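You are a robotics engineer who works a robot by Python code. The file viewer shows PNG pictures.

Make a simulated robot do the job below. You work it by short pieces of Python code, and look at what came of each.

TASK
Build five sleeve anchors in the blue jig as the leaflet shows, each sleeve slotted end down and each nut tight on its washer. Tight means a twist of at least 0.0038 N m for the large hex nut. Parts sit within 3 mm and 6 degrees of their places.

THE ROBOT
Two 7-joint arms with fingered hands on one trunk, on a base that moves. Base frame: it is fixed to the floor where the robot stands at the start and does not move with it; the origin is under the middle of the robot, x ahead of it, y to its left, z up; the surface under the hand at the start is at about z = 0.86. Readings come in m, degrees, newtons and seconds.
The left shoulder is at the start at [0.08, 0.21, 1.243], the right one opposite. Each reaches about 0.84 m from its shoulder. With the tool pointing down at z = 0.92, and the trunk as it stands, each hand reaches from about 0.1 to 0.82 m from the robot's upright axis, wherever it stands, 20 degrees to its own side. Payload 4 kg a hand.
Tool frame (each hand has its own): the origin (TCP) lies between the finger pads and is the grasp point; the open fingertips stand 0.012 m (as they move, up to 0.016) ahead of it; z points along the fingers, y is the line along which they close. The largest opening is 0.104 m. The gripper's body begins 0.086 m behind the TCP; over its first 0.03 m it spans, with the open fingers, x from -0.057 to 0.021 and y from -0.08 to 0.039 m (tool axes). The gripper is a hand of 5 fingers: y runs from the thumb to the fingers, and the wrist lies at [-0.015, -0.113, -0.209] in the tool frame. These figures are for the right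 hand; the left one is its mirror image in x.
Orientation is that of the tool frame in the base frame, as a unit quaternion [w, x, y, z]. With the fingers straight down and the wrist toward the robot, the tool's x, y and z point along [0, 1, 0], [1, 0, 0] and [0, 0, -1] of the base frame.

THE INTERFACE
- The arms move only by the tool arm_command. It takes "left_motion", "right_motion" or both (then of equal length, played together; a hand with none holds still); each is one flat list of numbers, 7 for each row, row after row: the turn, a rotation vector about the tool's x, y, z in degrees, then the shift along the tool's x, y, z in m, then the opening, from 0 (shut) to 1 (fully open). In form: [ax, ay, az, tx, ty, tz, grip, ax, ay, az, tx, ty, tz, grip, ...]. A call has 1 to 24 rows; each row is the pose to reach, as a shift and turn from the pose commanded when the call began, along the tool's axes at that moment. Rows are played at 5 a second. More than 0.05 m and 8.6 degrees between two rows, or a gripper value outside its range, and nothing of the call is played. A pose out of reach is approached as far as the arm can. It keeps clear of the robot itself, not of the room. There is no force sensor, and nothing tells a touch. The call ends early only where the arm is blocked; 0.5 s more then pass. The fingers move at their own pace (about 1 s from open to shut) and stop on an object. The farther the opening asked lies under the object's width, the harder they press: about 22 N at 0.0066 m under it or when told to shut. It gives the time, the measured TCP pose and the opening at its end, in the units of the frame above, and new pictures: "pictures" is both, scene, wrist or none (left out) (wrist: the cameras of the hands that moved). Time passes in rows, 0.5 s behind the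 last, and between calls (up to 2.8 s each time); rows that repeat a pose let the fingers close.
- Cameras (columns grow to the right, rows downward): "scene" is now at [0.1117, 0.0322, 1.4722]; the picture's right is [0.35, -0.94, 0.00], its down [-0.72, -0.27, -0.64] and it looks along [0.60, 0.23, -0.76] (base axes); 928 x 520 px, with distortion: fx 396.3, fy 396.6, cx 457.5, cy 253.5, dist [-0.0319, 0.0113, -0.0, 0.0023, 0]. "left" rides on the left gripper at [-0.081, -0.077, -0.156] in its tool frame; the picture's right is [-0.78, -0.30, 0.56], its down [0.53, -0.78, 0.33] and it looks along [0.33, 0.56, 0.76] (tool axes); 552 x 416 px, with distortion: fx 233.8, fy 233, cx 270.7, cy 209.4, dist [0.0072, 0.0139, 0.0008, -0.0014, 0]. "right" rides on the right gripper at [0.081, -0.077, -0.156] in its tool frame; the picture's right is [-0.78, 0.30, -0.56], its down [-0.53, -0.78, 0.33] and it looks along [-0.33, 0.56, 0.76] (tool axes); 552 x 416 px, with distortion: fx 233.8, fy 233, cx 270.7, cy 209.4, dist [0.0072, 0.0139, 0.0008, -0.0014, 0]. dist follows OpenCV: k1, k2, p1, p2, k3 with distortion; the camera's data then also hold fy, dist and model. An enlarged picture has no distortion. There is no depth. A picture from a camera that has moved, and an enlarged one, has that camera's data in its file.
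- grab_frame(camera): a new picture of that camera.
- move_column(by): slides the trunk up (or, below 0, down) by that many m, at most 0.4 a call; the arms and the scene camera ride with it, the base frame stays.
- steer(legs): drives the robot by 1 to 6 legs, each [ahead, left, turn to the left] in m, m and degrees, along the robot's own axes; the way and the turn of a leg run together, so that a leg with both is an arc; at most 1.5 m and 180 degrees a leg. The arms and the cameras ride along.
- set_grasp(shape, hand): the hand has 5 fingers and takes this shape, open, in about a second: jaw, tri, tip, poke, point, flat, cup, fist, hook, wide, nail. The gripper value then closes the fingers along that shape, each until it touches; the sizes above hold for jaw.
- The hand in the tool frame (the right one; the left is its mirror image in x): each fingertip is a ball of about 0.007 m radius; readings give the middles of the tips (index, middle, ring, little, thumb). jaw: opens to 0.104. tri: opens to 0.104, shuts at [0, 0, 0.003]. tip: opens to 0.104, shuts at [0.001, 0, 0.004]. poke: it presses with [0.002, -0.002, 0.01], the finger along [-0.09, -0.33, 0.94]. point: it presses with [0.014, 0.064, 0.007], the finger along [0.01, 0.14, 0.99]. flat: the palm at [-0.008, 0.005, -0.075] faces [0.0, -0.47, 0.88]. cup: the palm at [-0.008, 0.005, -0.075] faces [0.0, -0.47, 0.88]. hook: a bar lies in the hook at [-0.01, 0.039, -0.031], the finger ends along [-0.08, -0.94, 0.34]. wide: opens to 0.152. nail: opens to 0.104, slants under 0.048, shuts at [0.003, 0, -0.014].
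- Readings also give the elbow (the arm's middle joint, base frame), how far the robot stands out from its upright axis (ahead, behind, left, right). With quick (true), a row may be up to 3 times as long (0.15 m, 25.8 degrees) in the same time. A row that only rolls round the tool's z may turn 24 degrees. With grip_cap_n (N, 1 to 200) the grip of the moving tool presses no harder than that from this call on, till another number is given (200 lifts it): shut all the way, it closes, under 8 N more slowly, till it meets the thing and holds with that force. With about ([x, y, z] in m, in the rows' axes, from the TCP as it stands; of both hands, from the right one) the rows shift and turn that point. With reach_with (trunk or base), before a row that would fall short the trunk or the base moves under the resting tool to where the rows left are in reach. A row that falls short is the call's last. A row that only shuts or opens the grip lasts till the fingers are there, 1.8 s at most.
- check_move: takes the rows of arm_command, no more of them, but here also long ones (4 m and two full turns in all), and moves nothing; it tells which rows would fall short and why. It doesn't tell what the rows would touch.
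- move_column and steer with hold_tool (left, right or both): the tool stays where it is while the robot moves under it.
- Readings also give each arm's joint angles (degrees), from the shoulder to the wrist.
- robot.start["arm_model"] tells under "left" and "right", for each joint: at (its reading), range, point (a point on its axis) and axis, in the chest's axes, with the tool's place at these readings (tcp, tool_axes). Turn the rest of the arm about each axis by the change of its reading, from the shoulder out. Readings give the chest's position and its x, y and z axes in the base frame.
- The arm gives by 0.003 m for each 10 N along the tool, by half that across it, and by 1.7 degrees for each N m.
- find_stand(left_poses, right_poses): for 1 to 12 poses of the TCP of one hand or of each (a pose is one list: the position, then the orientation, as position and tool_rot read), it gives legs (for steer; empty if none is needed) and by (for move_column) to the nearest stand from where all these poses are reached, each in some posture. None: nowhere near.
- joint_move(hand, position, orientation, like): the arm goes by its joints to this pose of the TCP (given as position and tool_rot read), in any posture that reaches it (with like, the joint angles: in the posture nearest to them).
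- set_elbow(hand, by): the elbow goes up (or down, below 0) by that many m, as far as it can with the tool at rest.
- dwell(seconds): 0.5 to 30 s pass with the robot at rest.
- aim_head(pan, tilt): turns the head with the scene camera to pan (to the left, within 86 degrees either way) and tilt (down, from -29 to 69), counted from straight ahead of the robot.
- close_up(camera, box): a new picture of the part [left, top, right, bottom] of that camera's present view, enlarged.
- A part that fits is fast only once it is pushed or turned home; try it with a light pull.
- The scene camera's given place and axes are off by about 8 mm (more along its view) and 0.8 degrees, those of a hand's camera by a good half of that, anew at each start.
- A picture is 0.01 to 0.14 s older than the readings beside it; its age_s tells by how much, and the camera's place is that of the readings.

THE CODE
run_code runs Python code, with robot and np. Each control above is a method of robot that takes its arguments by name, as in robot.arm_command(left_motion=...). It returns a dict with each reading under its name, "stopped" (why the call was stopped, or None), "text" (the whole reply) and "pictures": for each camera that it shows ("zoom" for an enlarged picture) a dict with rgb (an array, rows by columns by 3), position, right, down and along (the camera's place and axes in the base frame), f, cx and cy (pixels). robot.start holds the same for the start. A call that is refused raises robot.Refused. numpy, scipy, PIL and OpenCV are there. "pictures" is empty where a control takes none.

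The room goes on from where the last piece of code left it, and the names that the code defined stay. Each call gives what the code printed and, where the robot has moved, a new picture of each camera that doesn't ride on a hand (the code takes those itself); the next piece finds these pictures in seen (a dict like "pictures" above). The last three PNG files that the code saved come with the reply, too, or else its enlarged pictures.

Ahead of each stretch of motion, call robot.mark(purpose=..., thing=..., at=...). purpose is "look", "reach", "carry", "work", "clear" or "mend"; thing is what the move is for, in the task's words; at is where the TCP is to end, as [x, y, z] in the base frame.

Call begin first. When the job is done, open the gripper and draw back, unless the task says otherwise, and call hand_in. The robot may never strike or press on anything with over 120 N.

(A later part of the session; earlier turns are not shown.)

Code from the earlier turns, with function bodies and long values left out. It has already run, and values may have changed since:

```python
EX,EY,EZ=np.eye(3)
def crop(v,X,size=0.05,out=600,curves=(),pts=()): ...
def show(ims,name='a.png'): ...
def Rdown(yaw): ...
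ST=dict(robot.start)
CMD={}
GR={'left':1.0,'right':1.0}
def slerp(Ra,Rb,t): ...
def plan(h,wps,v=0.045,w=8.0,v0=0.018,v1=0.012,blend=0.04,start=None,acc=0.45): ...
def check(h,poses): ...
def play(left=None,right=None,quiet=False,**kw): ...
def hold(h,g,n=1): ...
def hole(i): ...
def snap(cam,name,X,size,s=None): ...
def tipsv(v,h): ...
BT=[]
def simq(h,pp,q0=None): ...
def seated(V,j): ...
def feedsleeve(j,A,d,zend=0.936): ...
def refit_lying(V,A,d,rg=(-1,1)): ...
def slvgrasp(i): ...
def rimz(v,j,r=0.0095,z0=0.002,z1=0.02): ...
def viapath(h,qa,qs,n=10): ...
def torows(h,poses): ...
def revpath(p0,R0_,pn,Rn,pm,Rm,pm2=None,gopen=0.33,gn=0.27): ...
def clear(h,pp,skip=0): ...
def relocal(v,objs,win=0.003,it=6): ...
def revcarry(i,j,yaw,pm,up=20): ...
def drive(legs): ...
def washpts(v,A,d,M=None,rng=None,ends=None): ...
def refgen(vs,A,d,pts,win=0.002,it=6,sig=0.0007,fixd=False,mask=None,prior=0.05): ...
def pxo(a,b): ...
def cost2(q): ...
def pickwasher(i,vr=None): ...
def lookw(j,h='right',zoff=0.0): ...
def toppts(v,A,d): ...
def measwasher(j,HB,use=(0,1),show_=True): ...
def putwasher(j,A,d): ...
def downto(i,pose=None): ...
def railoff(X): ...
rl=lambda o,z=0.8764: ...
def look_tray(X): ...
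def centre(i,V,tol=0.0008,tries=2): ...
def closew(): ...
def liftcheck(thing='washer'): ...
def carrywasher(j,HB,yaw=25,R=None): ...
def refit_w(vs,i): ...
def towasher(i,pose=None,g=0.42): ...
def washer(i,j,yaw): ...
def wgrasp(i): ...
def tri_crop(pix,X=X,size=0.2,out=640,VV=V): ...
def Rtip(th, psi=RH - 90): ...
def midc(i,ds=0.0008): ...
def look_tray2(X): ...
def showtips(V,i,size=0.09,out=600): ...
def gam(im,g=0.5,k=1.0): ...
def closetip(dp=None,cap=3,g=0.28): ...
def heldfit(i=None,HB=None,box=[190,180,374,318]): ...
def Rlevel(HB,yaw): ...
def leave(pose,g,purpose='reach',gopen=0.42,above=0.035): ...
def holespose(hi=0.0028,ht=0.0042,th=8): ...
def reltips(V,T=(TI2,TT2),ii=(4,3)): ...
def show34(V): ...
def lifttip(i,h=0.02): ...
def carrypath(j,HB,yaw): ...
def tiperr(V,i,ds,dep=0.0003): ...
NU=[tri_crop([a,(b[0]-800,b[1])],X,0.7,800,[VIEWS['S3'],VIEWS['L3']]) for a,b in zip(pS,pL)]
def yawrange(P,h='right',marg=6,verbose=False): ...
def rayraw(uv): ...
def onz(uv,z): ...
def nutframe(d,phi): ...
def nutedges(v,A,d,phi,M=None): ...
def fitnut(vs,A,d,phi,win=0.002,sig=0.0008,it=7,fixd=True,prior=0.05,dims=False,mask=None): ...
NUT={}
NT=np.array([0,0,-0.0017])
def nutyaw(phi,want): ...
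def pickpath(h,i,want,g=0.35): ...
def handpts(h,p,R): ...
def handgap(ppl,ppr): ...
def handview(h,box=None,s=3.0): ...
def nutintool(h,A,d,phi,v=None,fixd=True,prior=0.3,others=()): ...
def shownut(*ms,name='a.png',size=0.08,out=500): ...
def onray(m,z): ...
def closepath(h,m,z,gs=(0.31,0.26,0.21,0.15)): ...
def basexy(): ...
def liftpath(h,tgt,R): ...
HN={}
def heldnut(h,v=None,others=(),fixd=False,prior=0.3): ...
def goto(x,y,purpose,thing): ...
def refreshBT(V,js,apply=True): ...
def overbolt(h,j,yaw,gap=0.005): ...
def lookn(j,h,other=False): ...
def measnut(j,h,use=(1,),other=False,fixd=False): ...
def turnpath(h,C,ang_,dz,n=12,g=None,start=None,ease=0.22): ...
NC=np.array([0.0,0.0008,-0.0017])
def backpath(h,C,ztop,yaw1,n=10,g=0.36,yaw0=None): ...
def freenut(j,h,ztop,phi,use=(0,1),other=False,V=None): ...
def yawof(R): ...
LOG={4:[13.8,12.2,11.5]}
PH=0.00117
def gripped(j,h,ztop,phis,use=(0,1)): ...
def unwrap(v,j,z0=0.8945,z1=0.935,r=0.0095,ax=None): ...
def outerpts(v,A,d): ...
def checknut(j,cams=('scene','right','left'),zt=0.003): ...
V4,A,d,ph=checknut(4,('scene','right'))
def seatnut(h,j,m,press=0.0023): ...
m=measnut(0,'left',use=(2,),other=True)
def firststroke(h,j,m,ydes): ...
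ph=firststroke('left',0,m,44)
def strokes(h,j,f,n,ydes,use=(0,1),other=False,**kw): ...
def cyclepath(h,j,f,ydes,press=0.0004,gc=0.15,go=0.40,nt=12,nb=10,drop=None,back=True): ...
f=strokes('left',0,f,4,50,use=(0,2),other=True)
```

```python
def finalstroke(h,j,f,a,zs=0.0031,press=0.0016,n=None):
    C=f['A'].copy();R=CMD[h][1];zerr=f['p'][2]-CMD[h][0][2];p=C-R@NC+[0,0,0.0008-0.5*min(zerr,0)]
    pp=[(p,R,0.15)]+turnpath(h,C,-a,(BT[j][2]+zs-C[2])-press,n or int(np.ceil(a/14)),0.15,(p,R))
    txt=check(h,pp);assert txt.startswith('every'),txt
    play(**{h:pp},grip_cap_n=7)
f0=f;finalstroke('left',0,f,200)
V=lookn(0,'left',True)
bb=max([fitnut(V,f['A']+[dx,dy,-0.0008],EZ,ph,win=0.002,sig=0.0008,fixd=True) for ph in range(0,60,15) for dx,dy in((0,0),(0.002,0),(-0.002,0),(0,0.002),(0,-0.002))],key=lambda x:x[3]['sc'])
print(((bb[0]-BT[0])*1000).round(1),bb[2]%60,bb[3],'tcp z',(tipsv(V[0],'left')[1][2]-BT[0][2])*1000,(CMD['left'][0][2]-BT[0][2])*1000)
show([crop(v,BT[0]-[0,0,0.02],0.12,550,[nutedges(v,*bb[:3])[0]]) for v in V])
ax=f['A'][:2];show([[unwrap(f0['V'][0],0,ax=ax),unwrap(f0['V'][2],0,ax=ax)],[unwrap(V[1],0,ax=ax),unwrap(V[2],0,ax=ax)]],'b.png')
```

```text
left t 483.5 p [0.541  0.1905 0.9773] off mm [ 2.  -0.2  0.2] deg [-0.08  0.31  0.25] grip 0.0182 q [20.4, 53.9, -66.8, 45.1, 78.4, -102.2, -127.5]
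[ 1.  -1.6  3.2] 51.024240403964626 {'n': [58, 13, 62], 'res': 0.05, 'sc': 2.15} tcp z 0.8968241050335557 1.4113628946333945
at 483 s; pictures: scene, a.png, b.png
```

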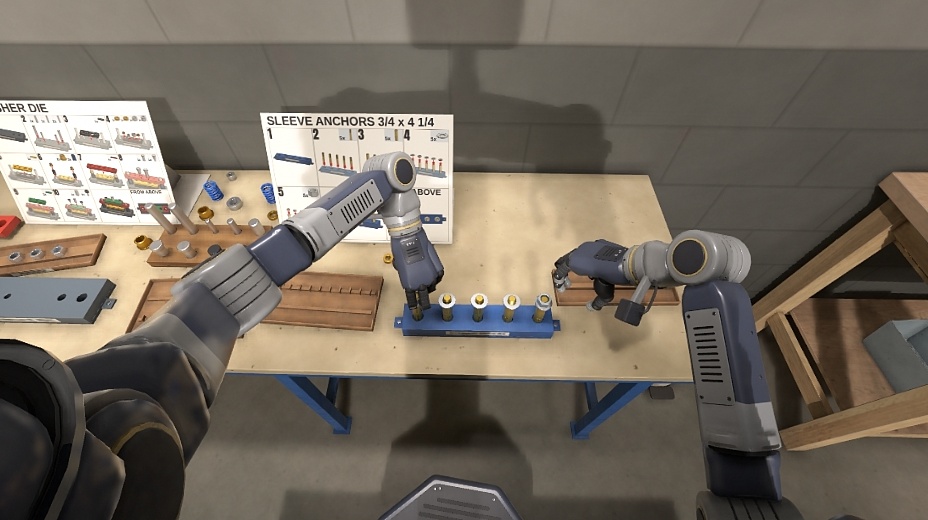

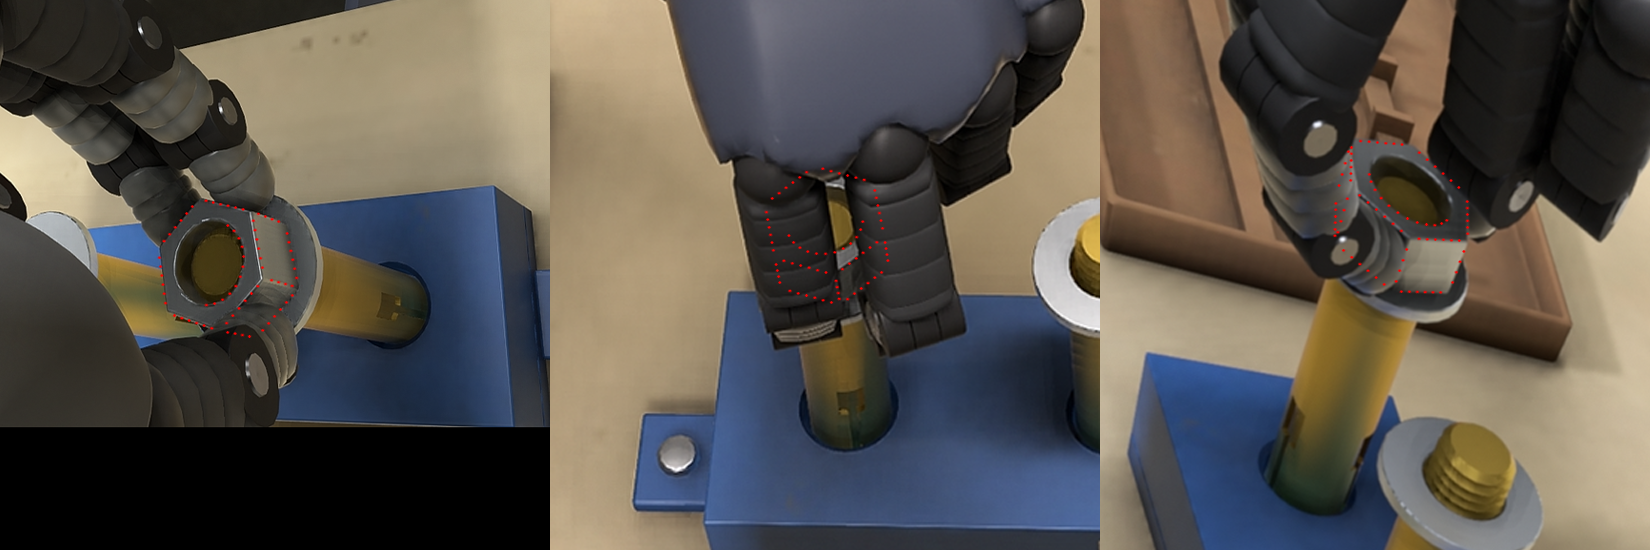

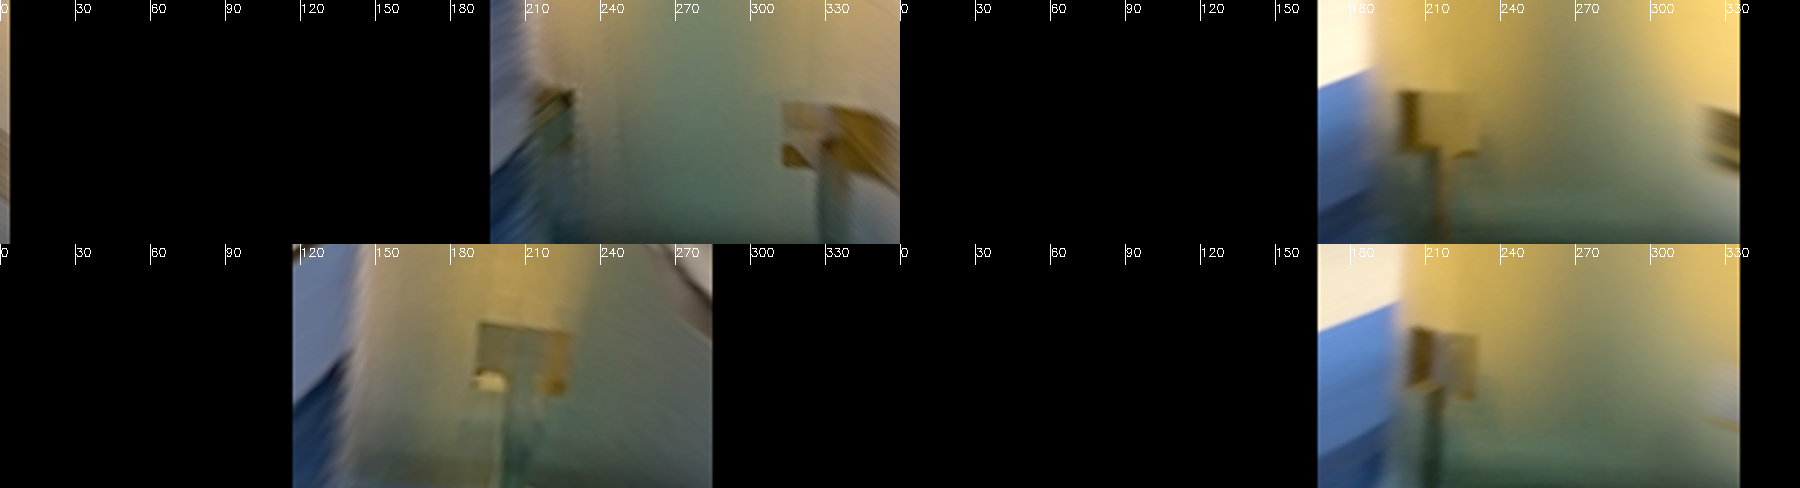

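```python
pp=backpath('left',f['A'],BT[0][2]+0.0031+0.001,-66,5,0.40,-150);play(left=pp)
f1=freenut(0,'left',BT[0][2]+0.0031,51,use=(0,1,2),other=True)
ax=f1['A'][:2];u1=[unwrap(f1['V'][1],0,ax=ax),unwrap(f1['V'][2],0,ax=ax)]
def snug(h,j,f,a=55,press=0.002):
    C=f['A'].copy();R=CMD[h][1];p=C-R@NC+[0,0,0.001]
    pp=[(p,R,0.15)]+turnpath(h,C,-a,-press,6,0.15,(p,R));pp=pp[:1]+[(np.r_[q[:2],max(p[2]-press,p[2]-press*(k+1)/2)],R_,g) for k,(q,R_,g) in enumerate(pp[1:])]
    play(**{h:pp},grip_cap_n=7)
snug('left',0,f1)
V=lookn(0,'left',True);print('tcp z',(tipsv(V[0],'left')[1][2]-BT[0][2])*1000,(CMD['left'][0][2]-BT[0][2])*1000)
show([u1,[unwrap(V[1],0,ax=ax),unwrap(V[2],0,ax=ax)]],'b.png')
show([crop(v,BT[0]-[0,0,0.02],0.12,550) for v in V],'c.png')
```

```text
left t 486.0 p [0.5395 0.1901 0.9782] off mm [ 1.4 -0.9  0.1] deg [-0.2  -0.16  0.59] grip 0.0426 q [52.3, 24.0, -61.9, 84.9, 52.0, -74.9, -57.2]
nut top vs bolt top [-0.5  0.1  3.3] tilt [ 0.9 -0.2] phi 49.8 {'n': [78, 61, 52], 'res': 0.038, 'sc': 3.24} in tool [ 1.1  1.  -1.2] tcp-cmd [ 0.3 -0.2 -0.3]
left t 487.8 p [0.5408 0.1911 0.9752] off mm [ 0.6  0.  -1.1] deg [-0.   -0.    0.03] grip 0.0236 q [31.8, 45.9, -62.8, 57.6, 75.9, -93.1, -103.7]
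tcp z 0.148257216016634 0.6428898423936902
at 488 s; pictures: scene, a.png, b.png, c.png
```

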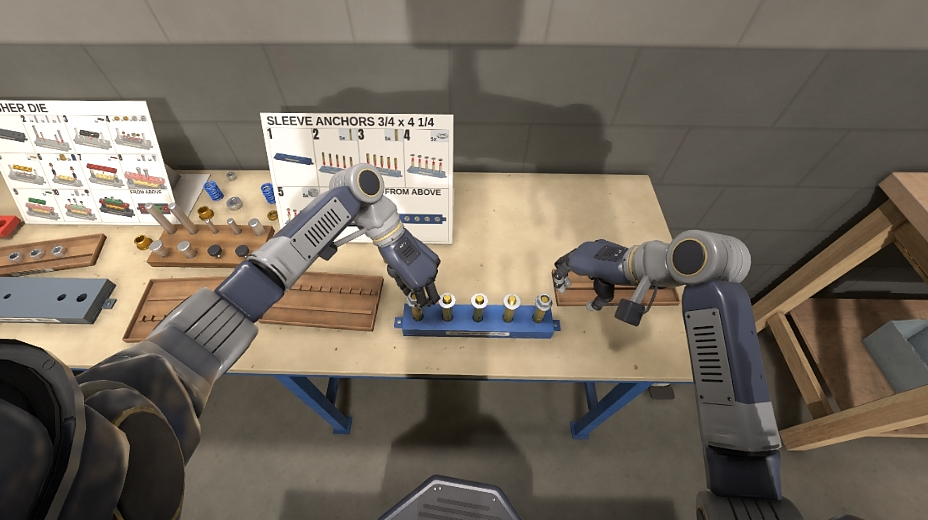

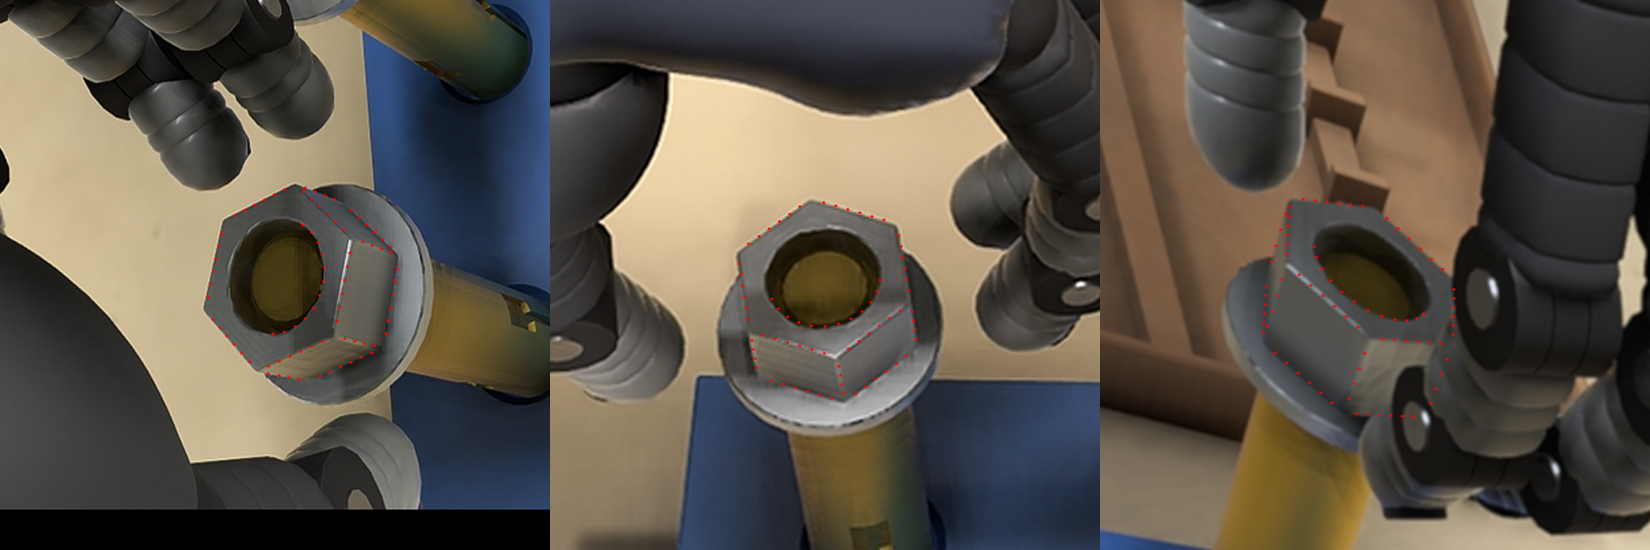

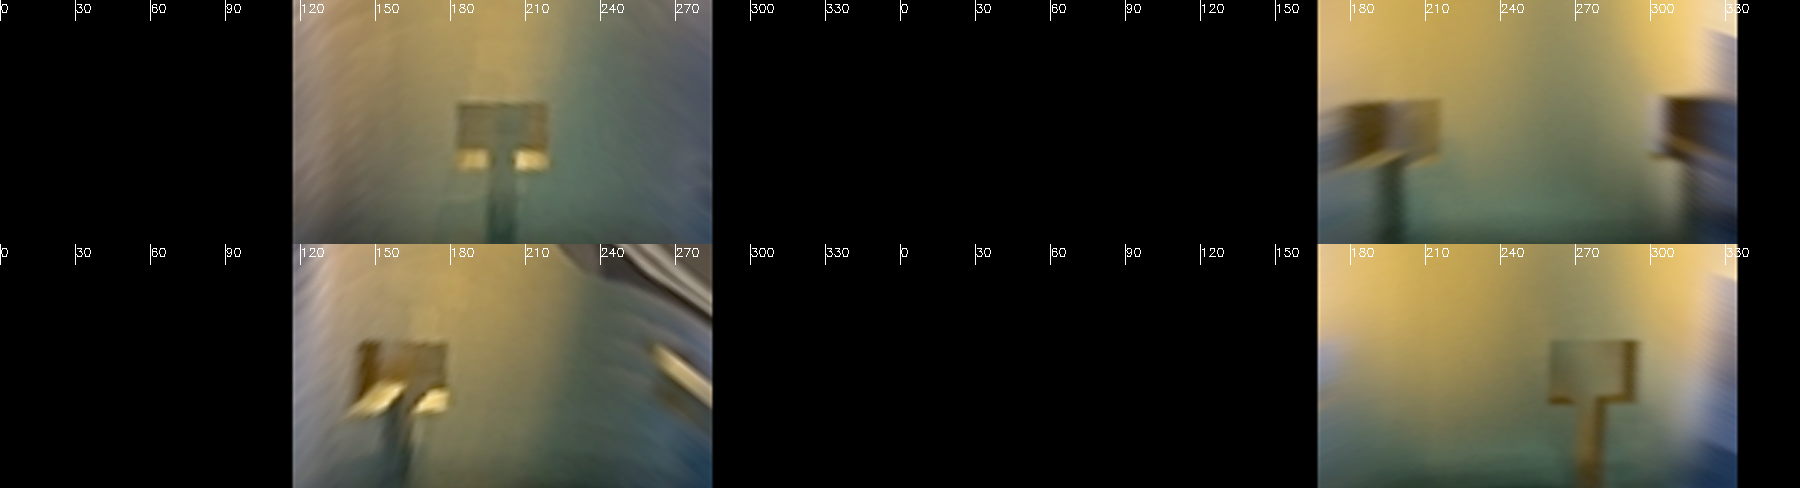

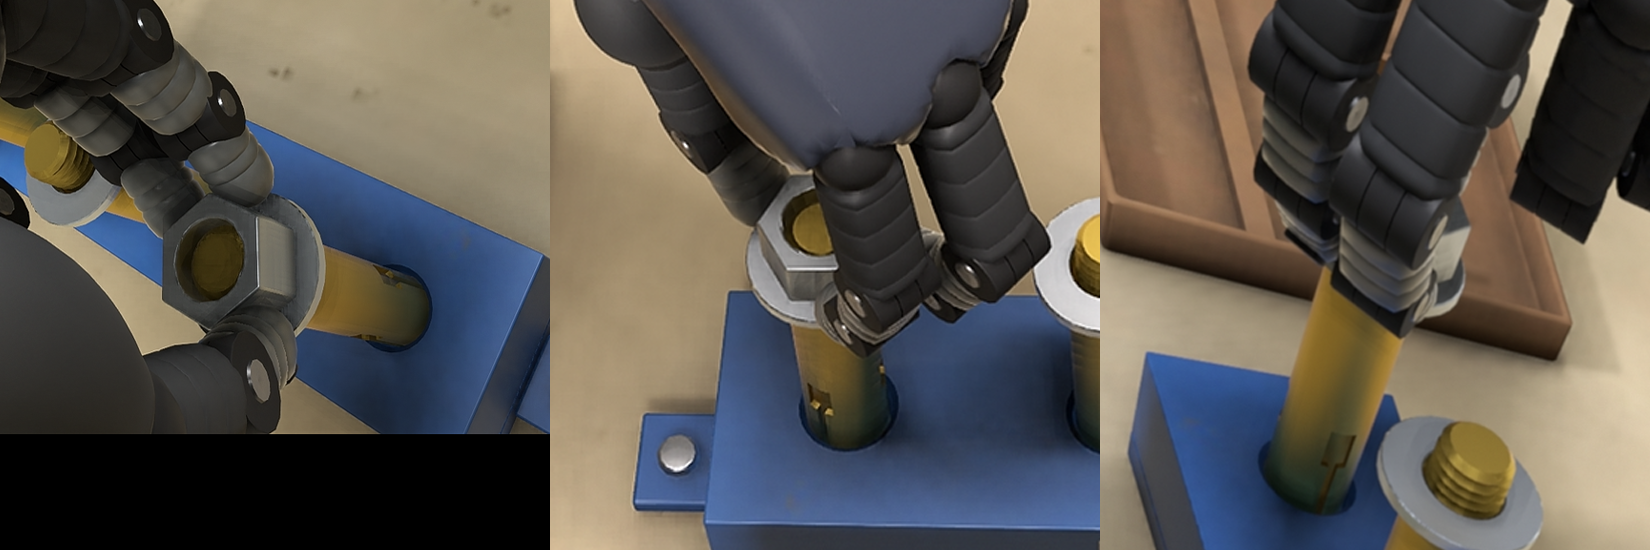

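```python
def release(h,tgt,R,g=0.38,g2=0.36):
    p0,R0_=CMD[h];y0=yawof(R0_);y1=yawof(R)
    return [(p0,R0_,g)],plan(h,[(p0+[0,0,0.028],R0_),(p0+(tgt-p0)*0.5+[0,0,0.015],Rdown((y0+y1)/2)),(tgt,R)],v=0.03,v0=0.012,v1=0.012,start=(p0,R0_,g))
bs=basexy();pl=bs+[0.45,0.25,1.05]
a,b=release('left',pl,Rdown(-20));print(len(b),clear('left',b,3),check('left',b)[:25])
robot.mark(purpose='clear',thing='hex nut',at=list(pl));play(left=a+b)
V0,A,d,ph=checknut(0,('scene','right','left'));show([crop(v,BT[0]-[0,0,0.02],0.12,500,[nutedges(v,A,d,ph)[0]]) for v in V0],'b.png');print(ST['stands out'],ST['left_elbow'],ST['right_elbow'])
```

```text
15 {'bolts': 0.005, 'leaf': 0.236, 'table': 0.159} every row is in reach
lef
left t 493.4 p [0.5219 0.3012 1.0493] off mm [-0.5 -0.7 -0.7] deg [ 0.23 -0.12  0.21] grip 0.0398 q [71.5, 11.3, -57.3, 108.7, 27.7, -81.4, -26.8]
0 nut top vs bolt top [-0.9  0.4  3.1] tilt [ 0.2 -0.2] phi 9.0 {'n': [75, 54, 65], 'res': 0.027, 'sc': 4.02}
[0.537, 0.27, 0.352, 0.361] [0.1605, 0.3139, 1.1189] [0.2113, -0.2485, 1.1338]
at 493 s; pictures: scene, b.png
```

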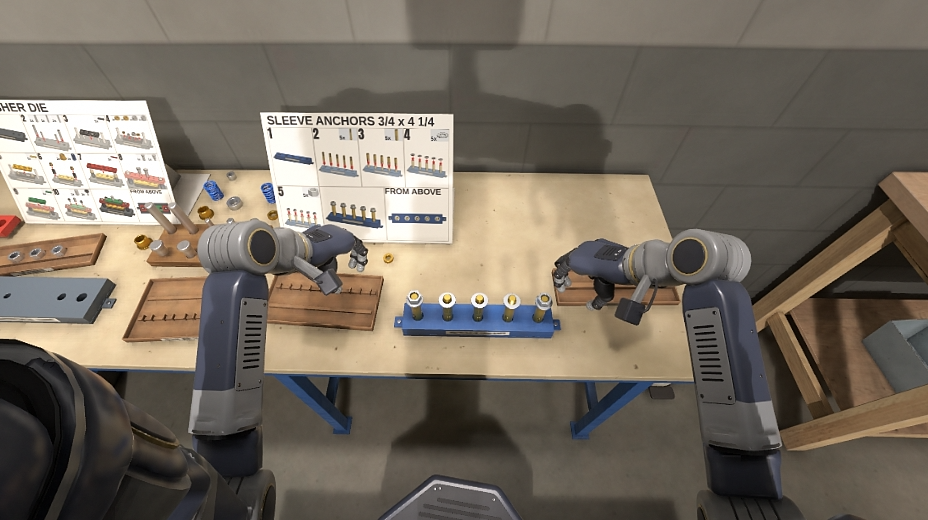

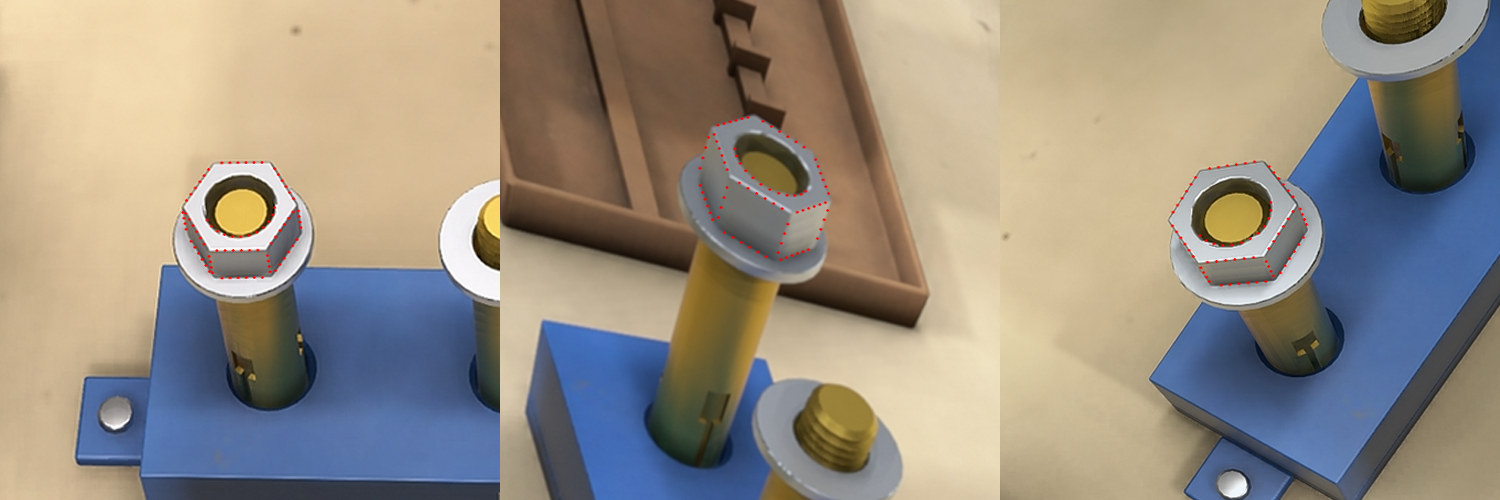

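```python
V=goto(0.045,1.003,'reach','hex nuts')
for i in(1,2,3):
    A,d,ph,inf=fitnut(V,*NUT[i]);print(i,((A-NUT[i][0])*1000).round(1),round(ph%60,1),inf);NUT[i]=(A,EZ,ph)
ppr,pgr,Rr=pickpath('right',1,45,g=0.38)
for w in(5,-55):
    ppl,pgl,Rl=pickpath('left',3,w,g=0.38);print(w,handgap(ppl,ppr),handgap(hold('left',0.38),ppr),simq('left',ppl)[-1].round())
print(simq('right',ppr)[-1].round(),check('right',ppr)[:30])
show([crop(v,NU[2],0.25,500,[nutedges(v,*NUT[i])[0] for i in(1,2,3)]) for v in V])
```

```text
None [0.0499, 1.0204, -1.0] t 498.8
S197 matched 27
S197 blobs 15; scene [ 6.  -0.2 -4.3] [ 0.55 -0.46 -0.68] sd [0.1 0.2 0.2]
left [ 0.1 -5.6 10.3] [ 0.28  0.3  -0.02] sd [0.1 0.1 0.1]
right [ 3.3  1.5 -5. ] [ 0.22 -0.65 -0.16] sd [0.1 0.1 0.1]
{'table': (0.8603, 0.0001), 'hole': (0.8944, 0.0002)} {0: ([-0.3, -0.0], -0.01), 5: ([-1.0, 0.4], -0.03)}
R197 18 med mm 0.07 dv [ 0.02 -0.62  0.82] [-0.046 -0.02  -0.032]
L197 15 med mm 0.07 dv [-0.17  0.68 -0.09] [ 0.092  0.012 -0.006]
S197 42 med mm 0.08 dv [ 0.14 -0.05  0.06] [-0.007  0.005  0.019]
1 [-0.2 -0.2  0.3] 38.8 {'n': [45, 55, 50], 'res': 0.015, 'sc': 2.98}
2 [-0.3 -0.3  0.4] 21.8 {'n': [36, 53, 50], 'res': 0.02, 'sc': 3.15}
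3 [-0.5 -0.4  0.5] 5.7 {'n': [34, 61, 51], 'res': 0.021, 'sc': 3.09}
5 -0.053 0.094 [ 45.  12. -62.  76.  -6. -48.  30.]
-55 0.017 0.094 [ 46.  28. -60.  61.  57. -55. -61.]
[ -8.  39. -52.  43.  28. -35.   5.] every row is in reach
right fi
at 499 s; pictures: scene, a.png
```

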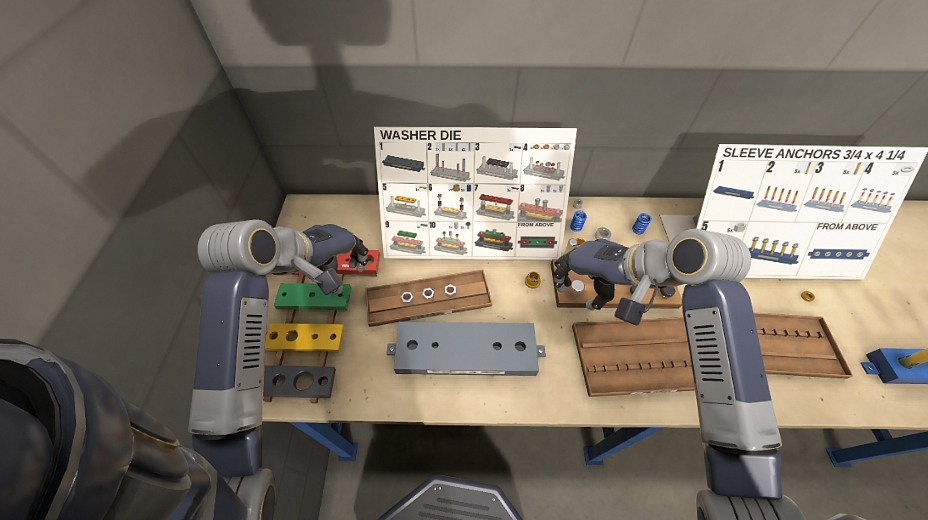

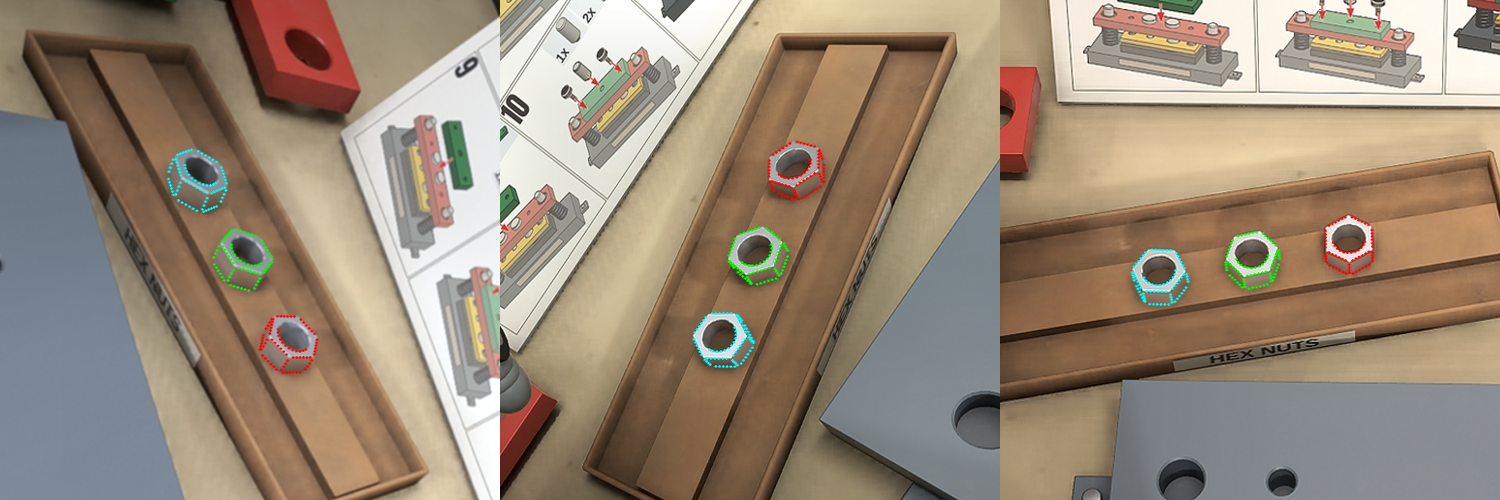

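```python
def pickpath(h,i,want,g=0.38,bias=(0,0,0)):
    R=Rdown(nutyaw(NUT[i][2],want));pg=NUT[i][0]-R@(NT+[0,0.0006,0])+bias;p0,R0_=CMD[h]
    c=pg+(p0-pg)*0.1;c[2]=0.985
    return plan(h,[(c,slerp(R0_,R,0.95),g),(pg+[0,0,0.03],R),(pg,R)],v=0.035,v0=0.014,v1=0.006,blend=0.05,acc=0.4),pg,R
ppr,pgr,Rr=pickpath('right',1,45,bias=(0,-0.0015,0))
robot.mark(purpose='reach',thing='hex nut',at=list(pgr));play(right=ppr)
mr=nutintool('right',*NUT[1]);shownut(mr);A=onray(mr,NUT[1][0][2]);print((mr['R'].T@(A-mr['p'])*1000).round(1))
```

```text
right t 502.4 p [0.592  1.0914 0.8853] off mm [-0.1 -0.4  1.3] deg [-0.36  0.3   0.01] grip 0.0395 q [-7.6, 37.5, -50.8, 44.6, 26.9, -36.2, 3.9]
right nut in tool [ 1.4  0.9 -2.3] axis [-0.2 -0.4] spin 0.9 {'n': [61], 'res': 0.017, 'sc': 3.98} width 0.0395
[ 1.   1.3 -1.6]
at 502 s; pictures: scene, a.png
```

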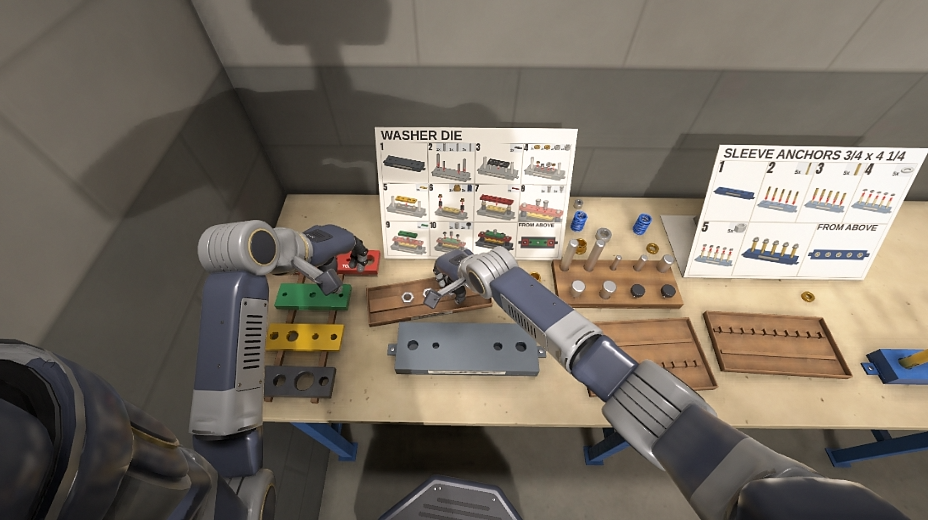

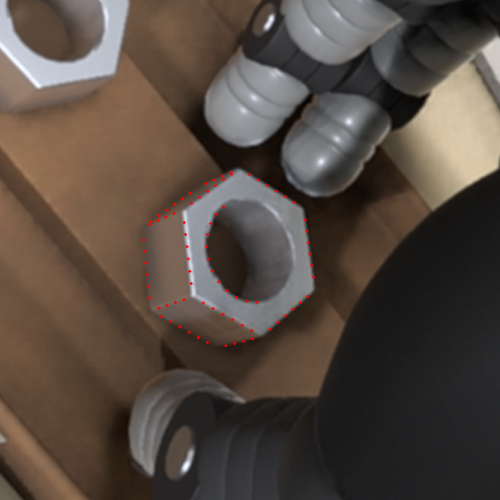

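```python
play(right=hold('right',0.15),grip_cap_n=6)
mr=nutintool('right',*NUT[1]);HN['right']=(mr['R'].T@(onray(mr,NUT[1][0][2])-mr['p']),mr['R'].T@nutframe(mr['d'],mr['phi']))
assert 0.017<ST['right_grip_width']<0.026
bs=basexy();pr=bs+[0.47,-0.12,1.05]
ppr=liftpath('right',pr,Rdown(56));ppl,pgl,Rl=pickpath('left',3,5,bias=(0,0.001,0))
for dl in range(3,12):
    if handgap(hold('left',GR['left'],dl)+ppl,ppr)>0.04: break
print(dl,len(ppr),len(ppl));ppl=hold('left',GR['left'],dl)+ppl
robot.mark(purpose='reach',thing='hex nut',at=list(pgl));play(left=ppl,right=ppr)
ml=nutintool('left',*NUT[3]);mr=heldnut('right');shownut(ml,mr);A=onray(ml,NUT[3][0][2]);print((ml['R'].T@(A-ml['p'])*1000).round(1))
```

```text
right t 503.7 p [0.5935 1.0923 0.8863] off mm [1.4 0.5 2.3] deg [-0.26  0.25 -0.15] grip 0.0217 q [-7.6, 37.6, -50.8, 44.6, 27.0, -36.2, 3.9]
right nut in tool [ 1.4 -0.8 -0.9] axis [-0.1 -0.3] spin 6.0 {'n': [52], 'res': 0.019, 'sc': 3.04} width 0.0217
4 12 10
left t 506.9 p [0.5613 1.187  0.8836] off mm [-0.1  1.5 -0.6] deg [-0.16 -0.01 -0.16] grip 0.0398 q [44.9, 11.1, -60.6, 76.3, -6.8, -47.8, 28.0]
right t 506.9 p [0.5194 0.9013 1.0531] off mm [-0.4  0.9  3.1] deg [ 0.   -0.    0.14] grip 0.0183 q [40.4, 26.5, -53.0, 95.7, 45.1, -81.4, -37.0]
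left nut in tool [-2.4  0.4 -1.9] axis [-0.1  0. ] spin 0.1 {'n': [67], 'res': 0.038, 'sc': 3.83} width 0.0398
right nut in tool [ 1.9 -0.6  0.4] axis [ 1.4 -1.8] spin 11.0 {'n': [62], 'res': 0.012, 'sc': 3.13} width 0.0183
[-2.3  0.4 -1.8]
at 507 s; pictures: scene, a.png
```

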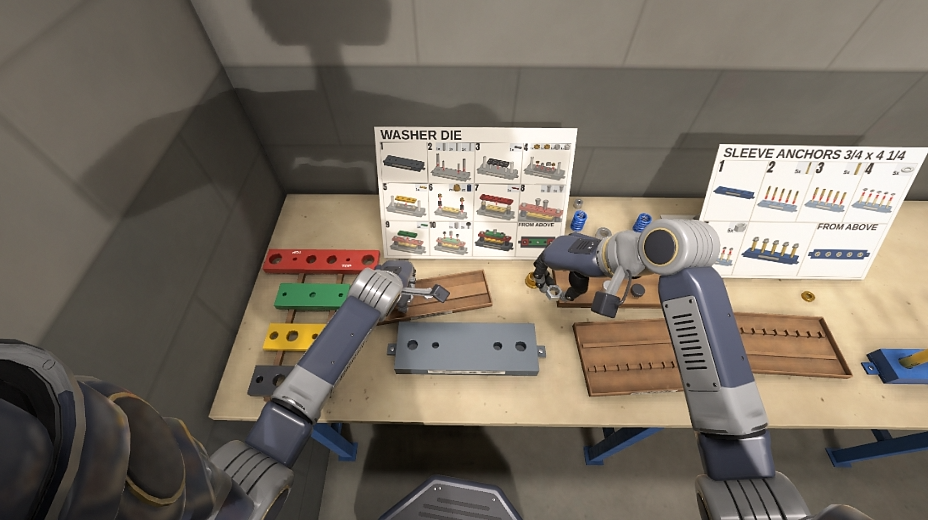

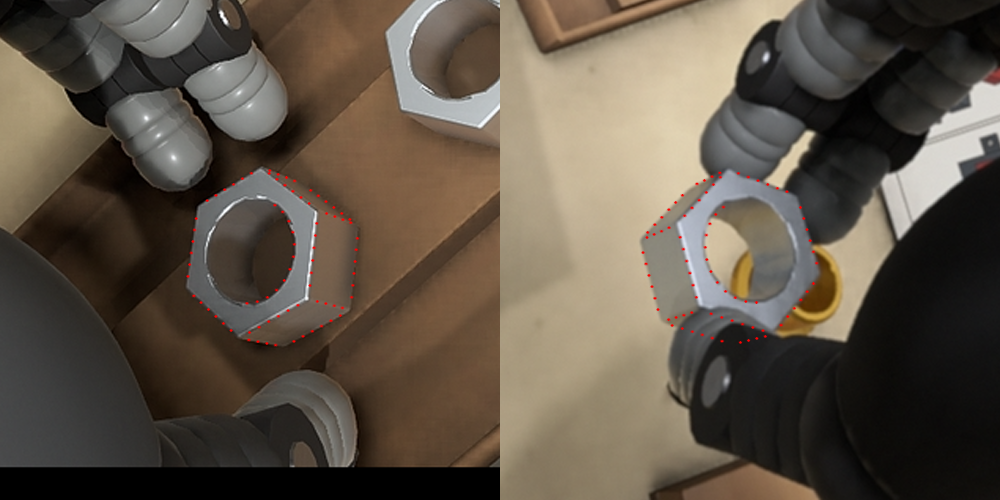

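```python
HN['right']=(mr['t'],mr['R'].T@nutframe(mr['d'],mr['phi']))
p0,R0_=CMD['left'];p1=p0+R0_@np.array([-0.0013,0,0.0003])
play(left=[(p1,R0_,0.33),(p1,R0_,0.15)],grip_cap_n=6)
ml=nutintool('left',*NUT[3]);HN['left']=(ml['R'].T@(onray(ml,NUT[3][0][2])-ml['p']),ml['R'].T@nutframe(ml['d'],ml['phi']))
assert 0.017<ST['left_grip_width']<0.026
pl=bs+[0.45,0.24,1.05];robot.mark(purpose='carry',thing='hex nut',at=list(pl));play(left=liftpath('left',pl,Rdown(-20)))
vs=snap('scene','tmpS1',CMD['right'][0],0.1,6);vs2=snap('scene','tmpS2',CMD['left'][0],0.1,6)
ml=heldnut('left',others=[vs2],prior=0.05);mr=heldnut('right',others=[vs],prior=0.05)
show([crop(v,m_['A'],0.07,450,[nutedges(v,m_['A'],m_['d'],m_['phi'])[0]]) for v,m_ in((ml['v'],ml),(vs2,ml),(mr['v'],mr),(vs,mr))])
```

```text
left t 508.4 p [0.5625 1.1858 0.8845] off mm [0.9 1.6 0.6] deg [-0.16 -0.01 -0.16] grip 0.0215 q [46.1, 11.7, -62.8, 76.3, -6.7, -47.9, 29.1]
left nut in tool [-1.6  2.  -1.1] axis [-0.1  0. ] spin -6.0 {'n': [58], 'res': 0.047, 'sc': 3.22} width 0.0215
left t 510.9 p [0.5008 1.2625 1.0499] off mm [ 1.   2.1 -0.1] deg [-0.09 -0.07 -0.08] grip 0.0219 q [70.4, 11.0, -55.8, 108.8, 27.7, -81.6, -27.1]
left nut in tool [-1.9  2.3  0.2] axis [1.3 3.4] spin -4.2 {'n': [47, 59], 'res': 0.055, 'sc': 2.53} width 0.0219
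right nut in tool [ 2.3 -1.1  0.7] axis [-1.4  4. ] spin 7.6 {'n': [49, 62], 'res': 0.047, 'sc': 2.46} width 0.0186
at 511 s; pictures: scene, a.png
```

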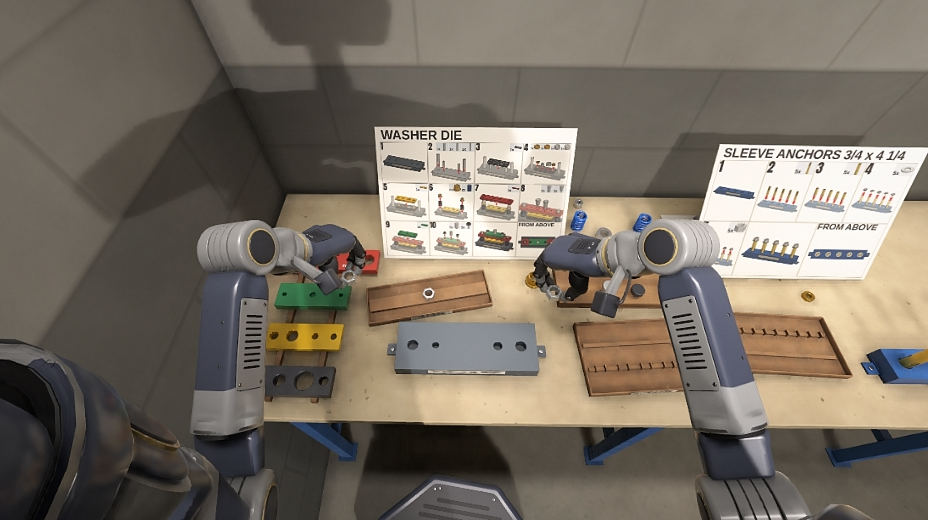

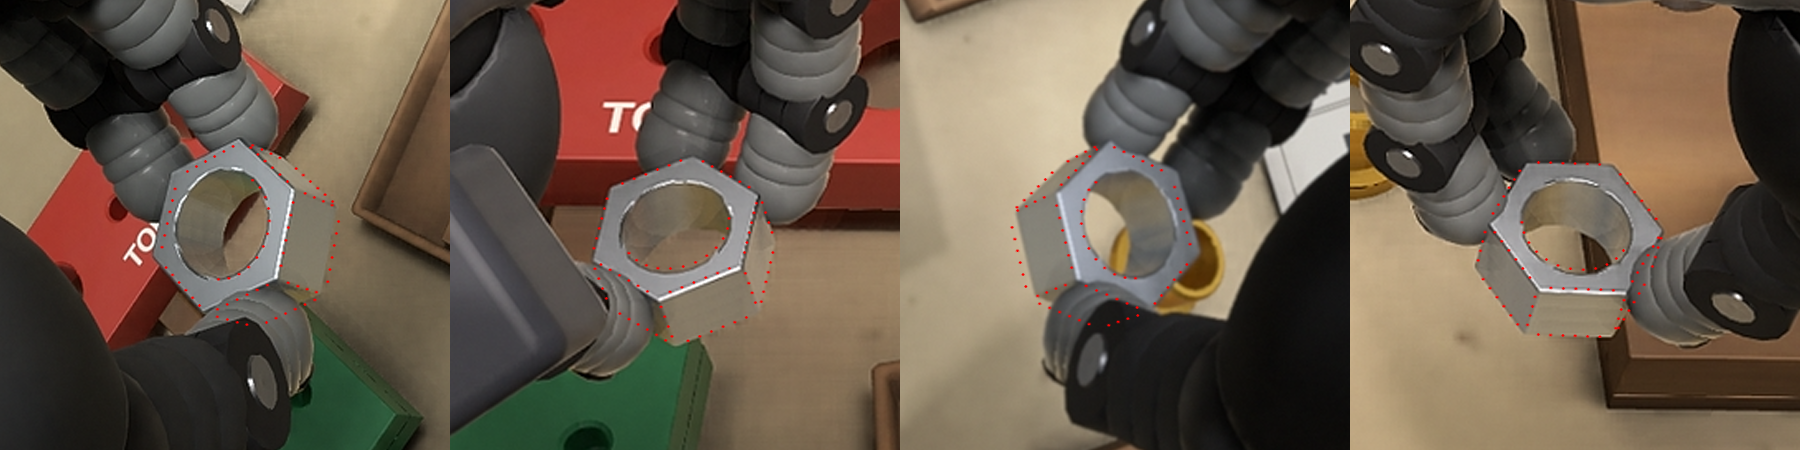

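```python
V=goto(0.082,0.085,'carry','hex nuts')
ml=heldnut('left',V[1],others=[V[2]],prior=0.05);mr=heldnut('right',V[0],others=[V[2]],prior=0.05)
for h,m_ in(('left',ml),('right',mr)): HN[h]=(m_['t'],m_['R'].T@nutframe(m_['d'],m_['phi']))
refreshBT(V,(1,2,3),False)
show([crop(v,m_['A'],0.07,450,[nutedges(v,m_['A'],m_['d'],m_['phi'])[0]]) for v,m_ in((V[1],ml),(V[2],ml),(V[0],mr),(V[2],mr))])
P_=BT[3]+[0,0,0.012];pp=plan('right',[(P_,Rdown(125))])+[(P_,Rdown(y),0.15) for y in np.linspace(125,-62,13)[1:]]
q=simq('right',pp);print(q[-13].round(),q[-1].round(),check('right',pp)[:30],handgap(hold('left',0.15),pp))
```

```text
None [0.0742, 0.092, -1.7] t 516.1
S205 matched 51
S205 blobs 33; scene [ 6.  -0.2 -4.3] [ 0.55 -0.46 -0.68] sd [0.1 0.2 0.2]
left [ 0.1 -5.7 10.4] [ 0.28  0.3  -0.02] sd [0.1 0.1 0.1]
right [ 3.3  1.5 -5. ] [ 0.22 -0.65 -0.16] sd [0.1 0.1 0.1]
{'table': (0.8603, 0.0001), 'hole': (0.8944, 0.0002)} {0: ([-0.3, -0.0], -0.01), 6: ([-0.3, 0.5], -0.01)}
R205 53 med mm 0.08 dv [-0.93  0.58 -1.35] [-0.004  0.077  0.032]
L205 55 med mm 0.05 dv [ 0.74 -0.08 -0.11] [ 0.043 -0.024  0.003]
S205 84 med mm 0.06 dv [ 0.19 -0.49  0.01] [-0.008  0.012  0.013]
left nut in tool [-2.3  2.2 -1.2] axis [ 0.6 -0.6] spin -4.8 {'n': [61, 61], 'res': 0.029, 'sc': 3.17} width 0.0195
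right nut in tool [ 1.5 -0.3  0.8] axis [-0.6 -1.4] spin 10.8 {'n': [56, 56], 'res': 0.031, 'sc': 3.04} width 0.0194
1 [-0.1  0.2  0.1] {'n': [25, 23, 36], 'res': 0.029, 'sc': 3.29}
2 [0.  0.1 0.2] {'n': [29, 18, 35], 'res': 0.041, 'sc': 2.86}
3 [ 0.2 -0.1 -0.1] {'n': [35, 31], 'res': 0.046, 'sc': 3.03}
[  14.   52.  -57.   45.   78.  -92. -105.] [  -8.   32.  -43.   71.  -15. -105.  102.] every row is in reach
right fi 0.105
at 516 s; pictures: scene, a.png
```

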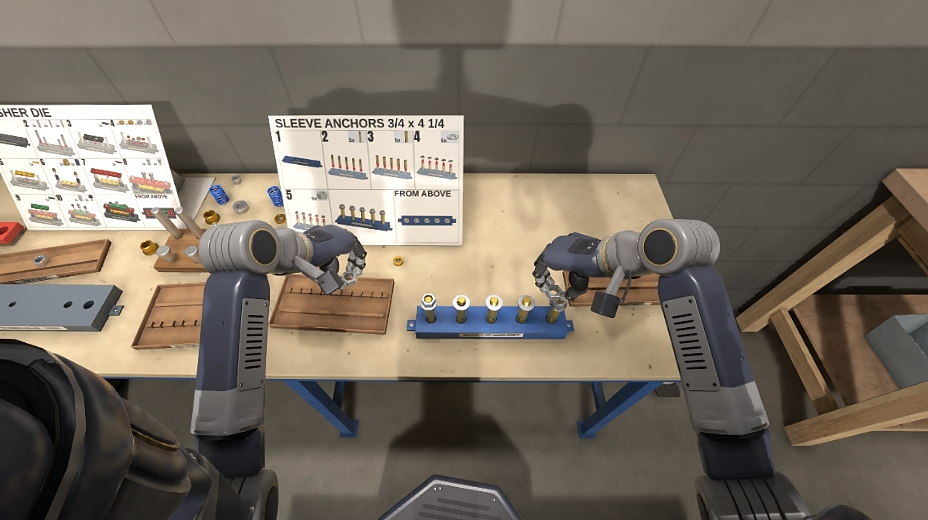

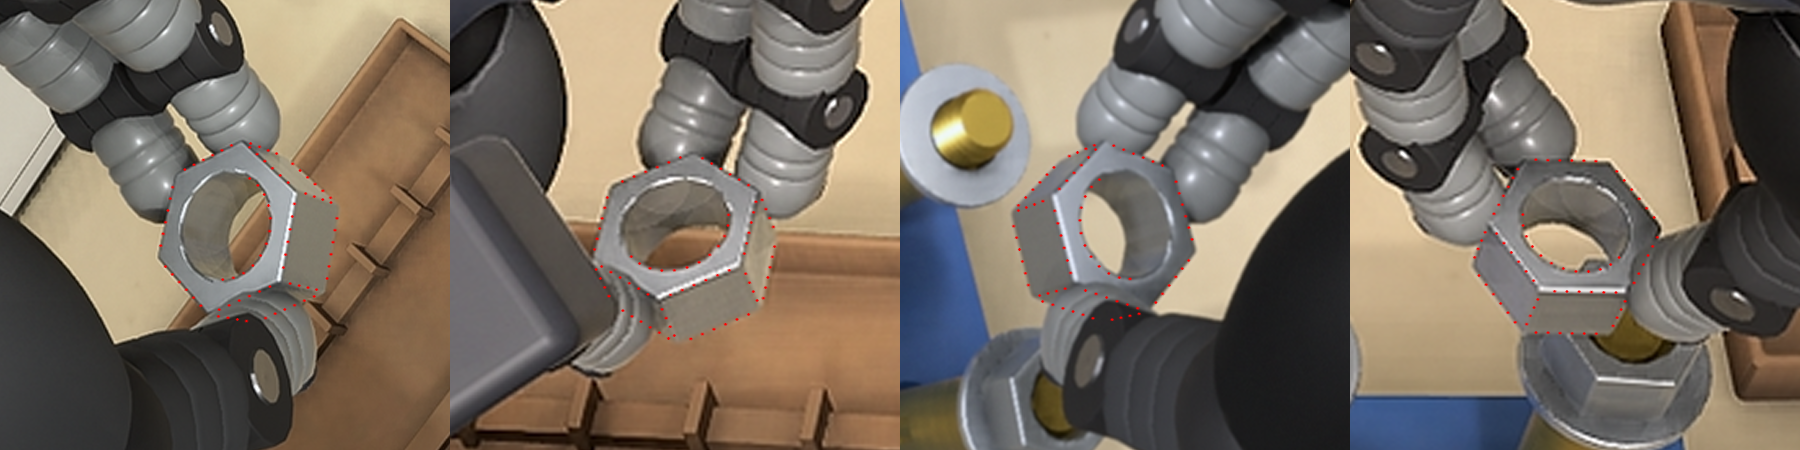

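```python
pp,pt=overbolt('right',3,122);print(len(pp),check('right',pp)[:30])
robot.mark(purpose='carry',thing='hex nut',at=list(pt));play(right=pp)
m=measnut(3,'right')
```

```text
13 every row is in reach
right fi
right t 519.2 p [0.5616 0.0065 0.9939] off mm [-1.8  0.5 -0.9] deg [ 0.03 -0.11  0.04] grip 0.0194 q [15.2, 50.4, -55.1, 49.4, 75.6, -92.4, -101.3]
right nut in tool [ 1.4 -0.3  0.3] axis [-2.  -0.2] spin 10.7 {'n': [58, 34], 'res': 0.037, 'sc': 2.8} width 0.0194
bottom vs bolt top [-2.2 -0.   4. ] tilt [1.6 0.9] phi 12.7
at 519 s; pictures: scene, a.png
```

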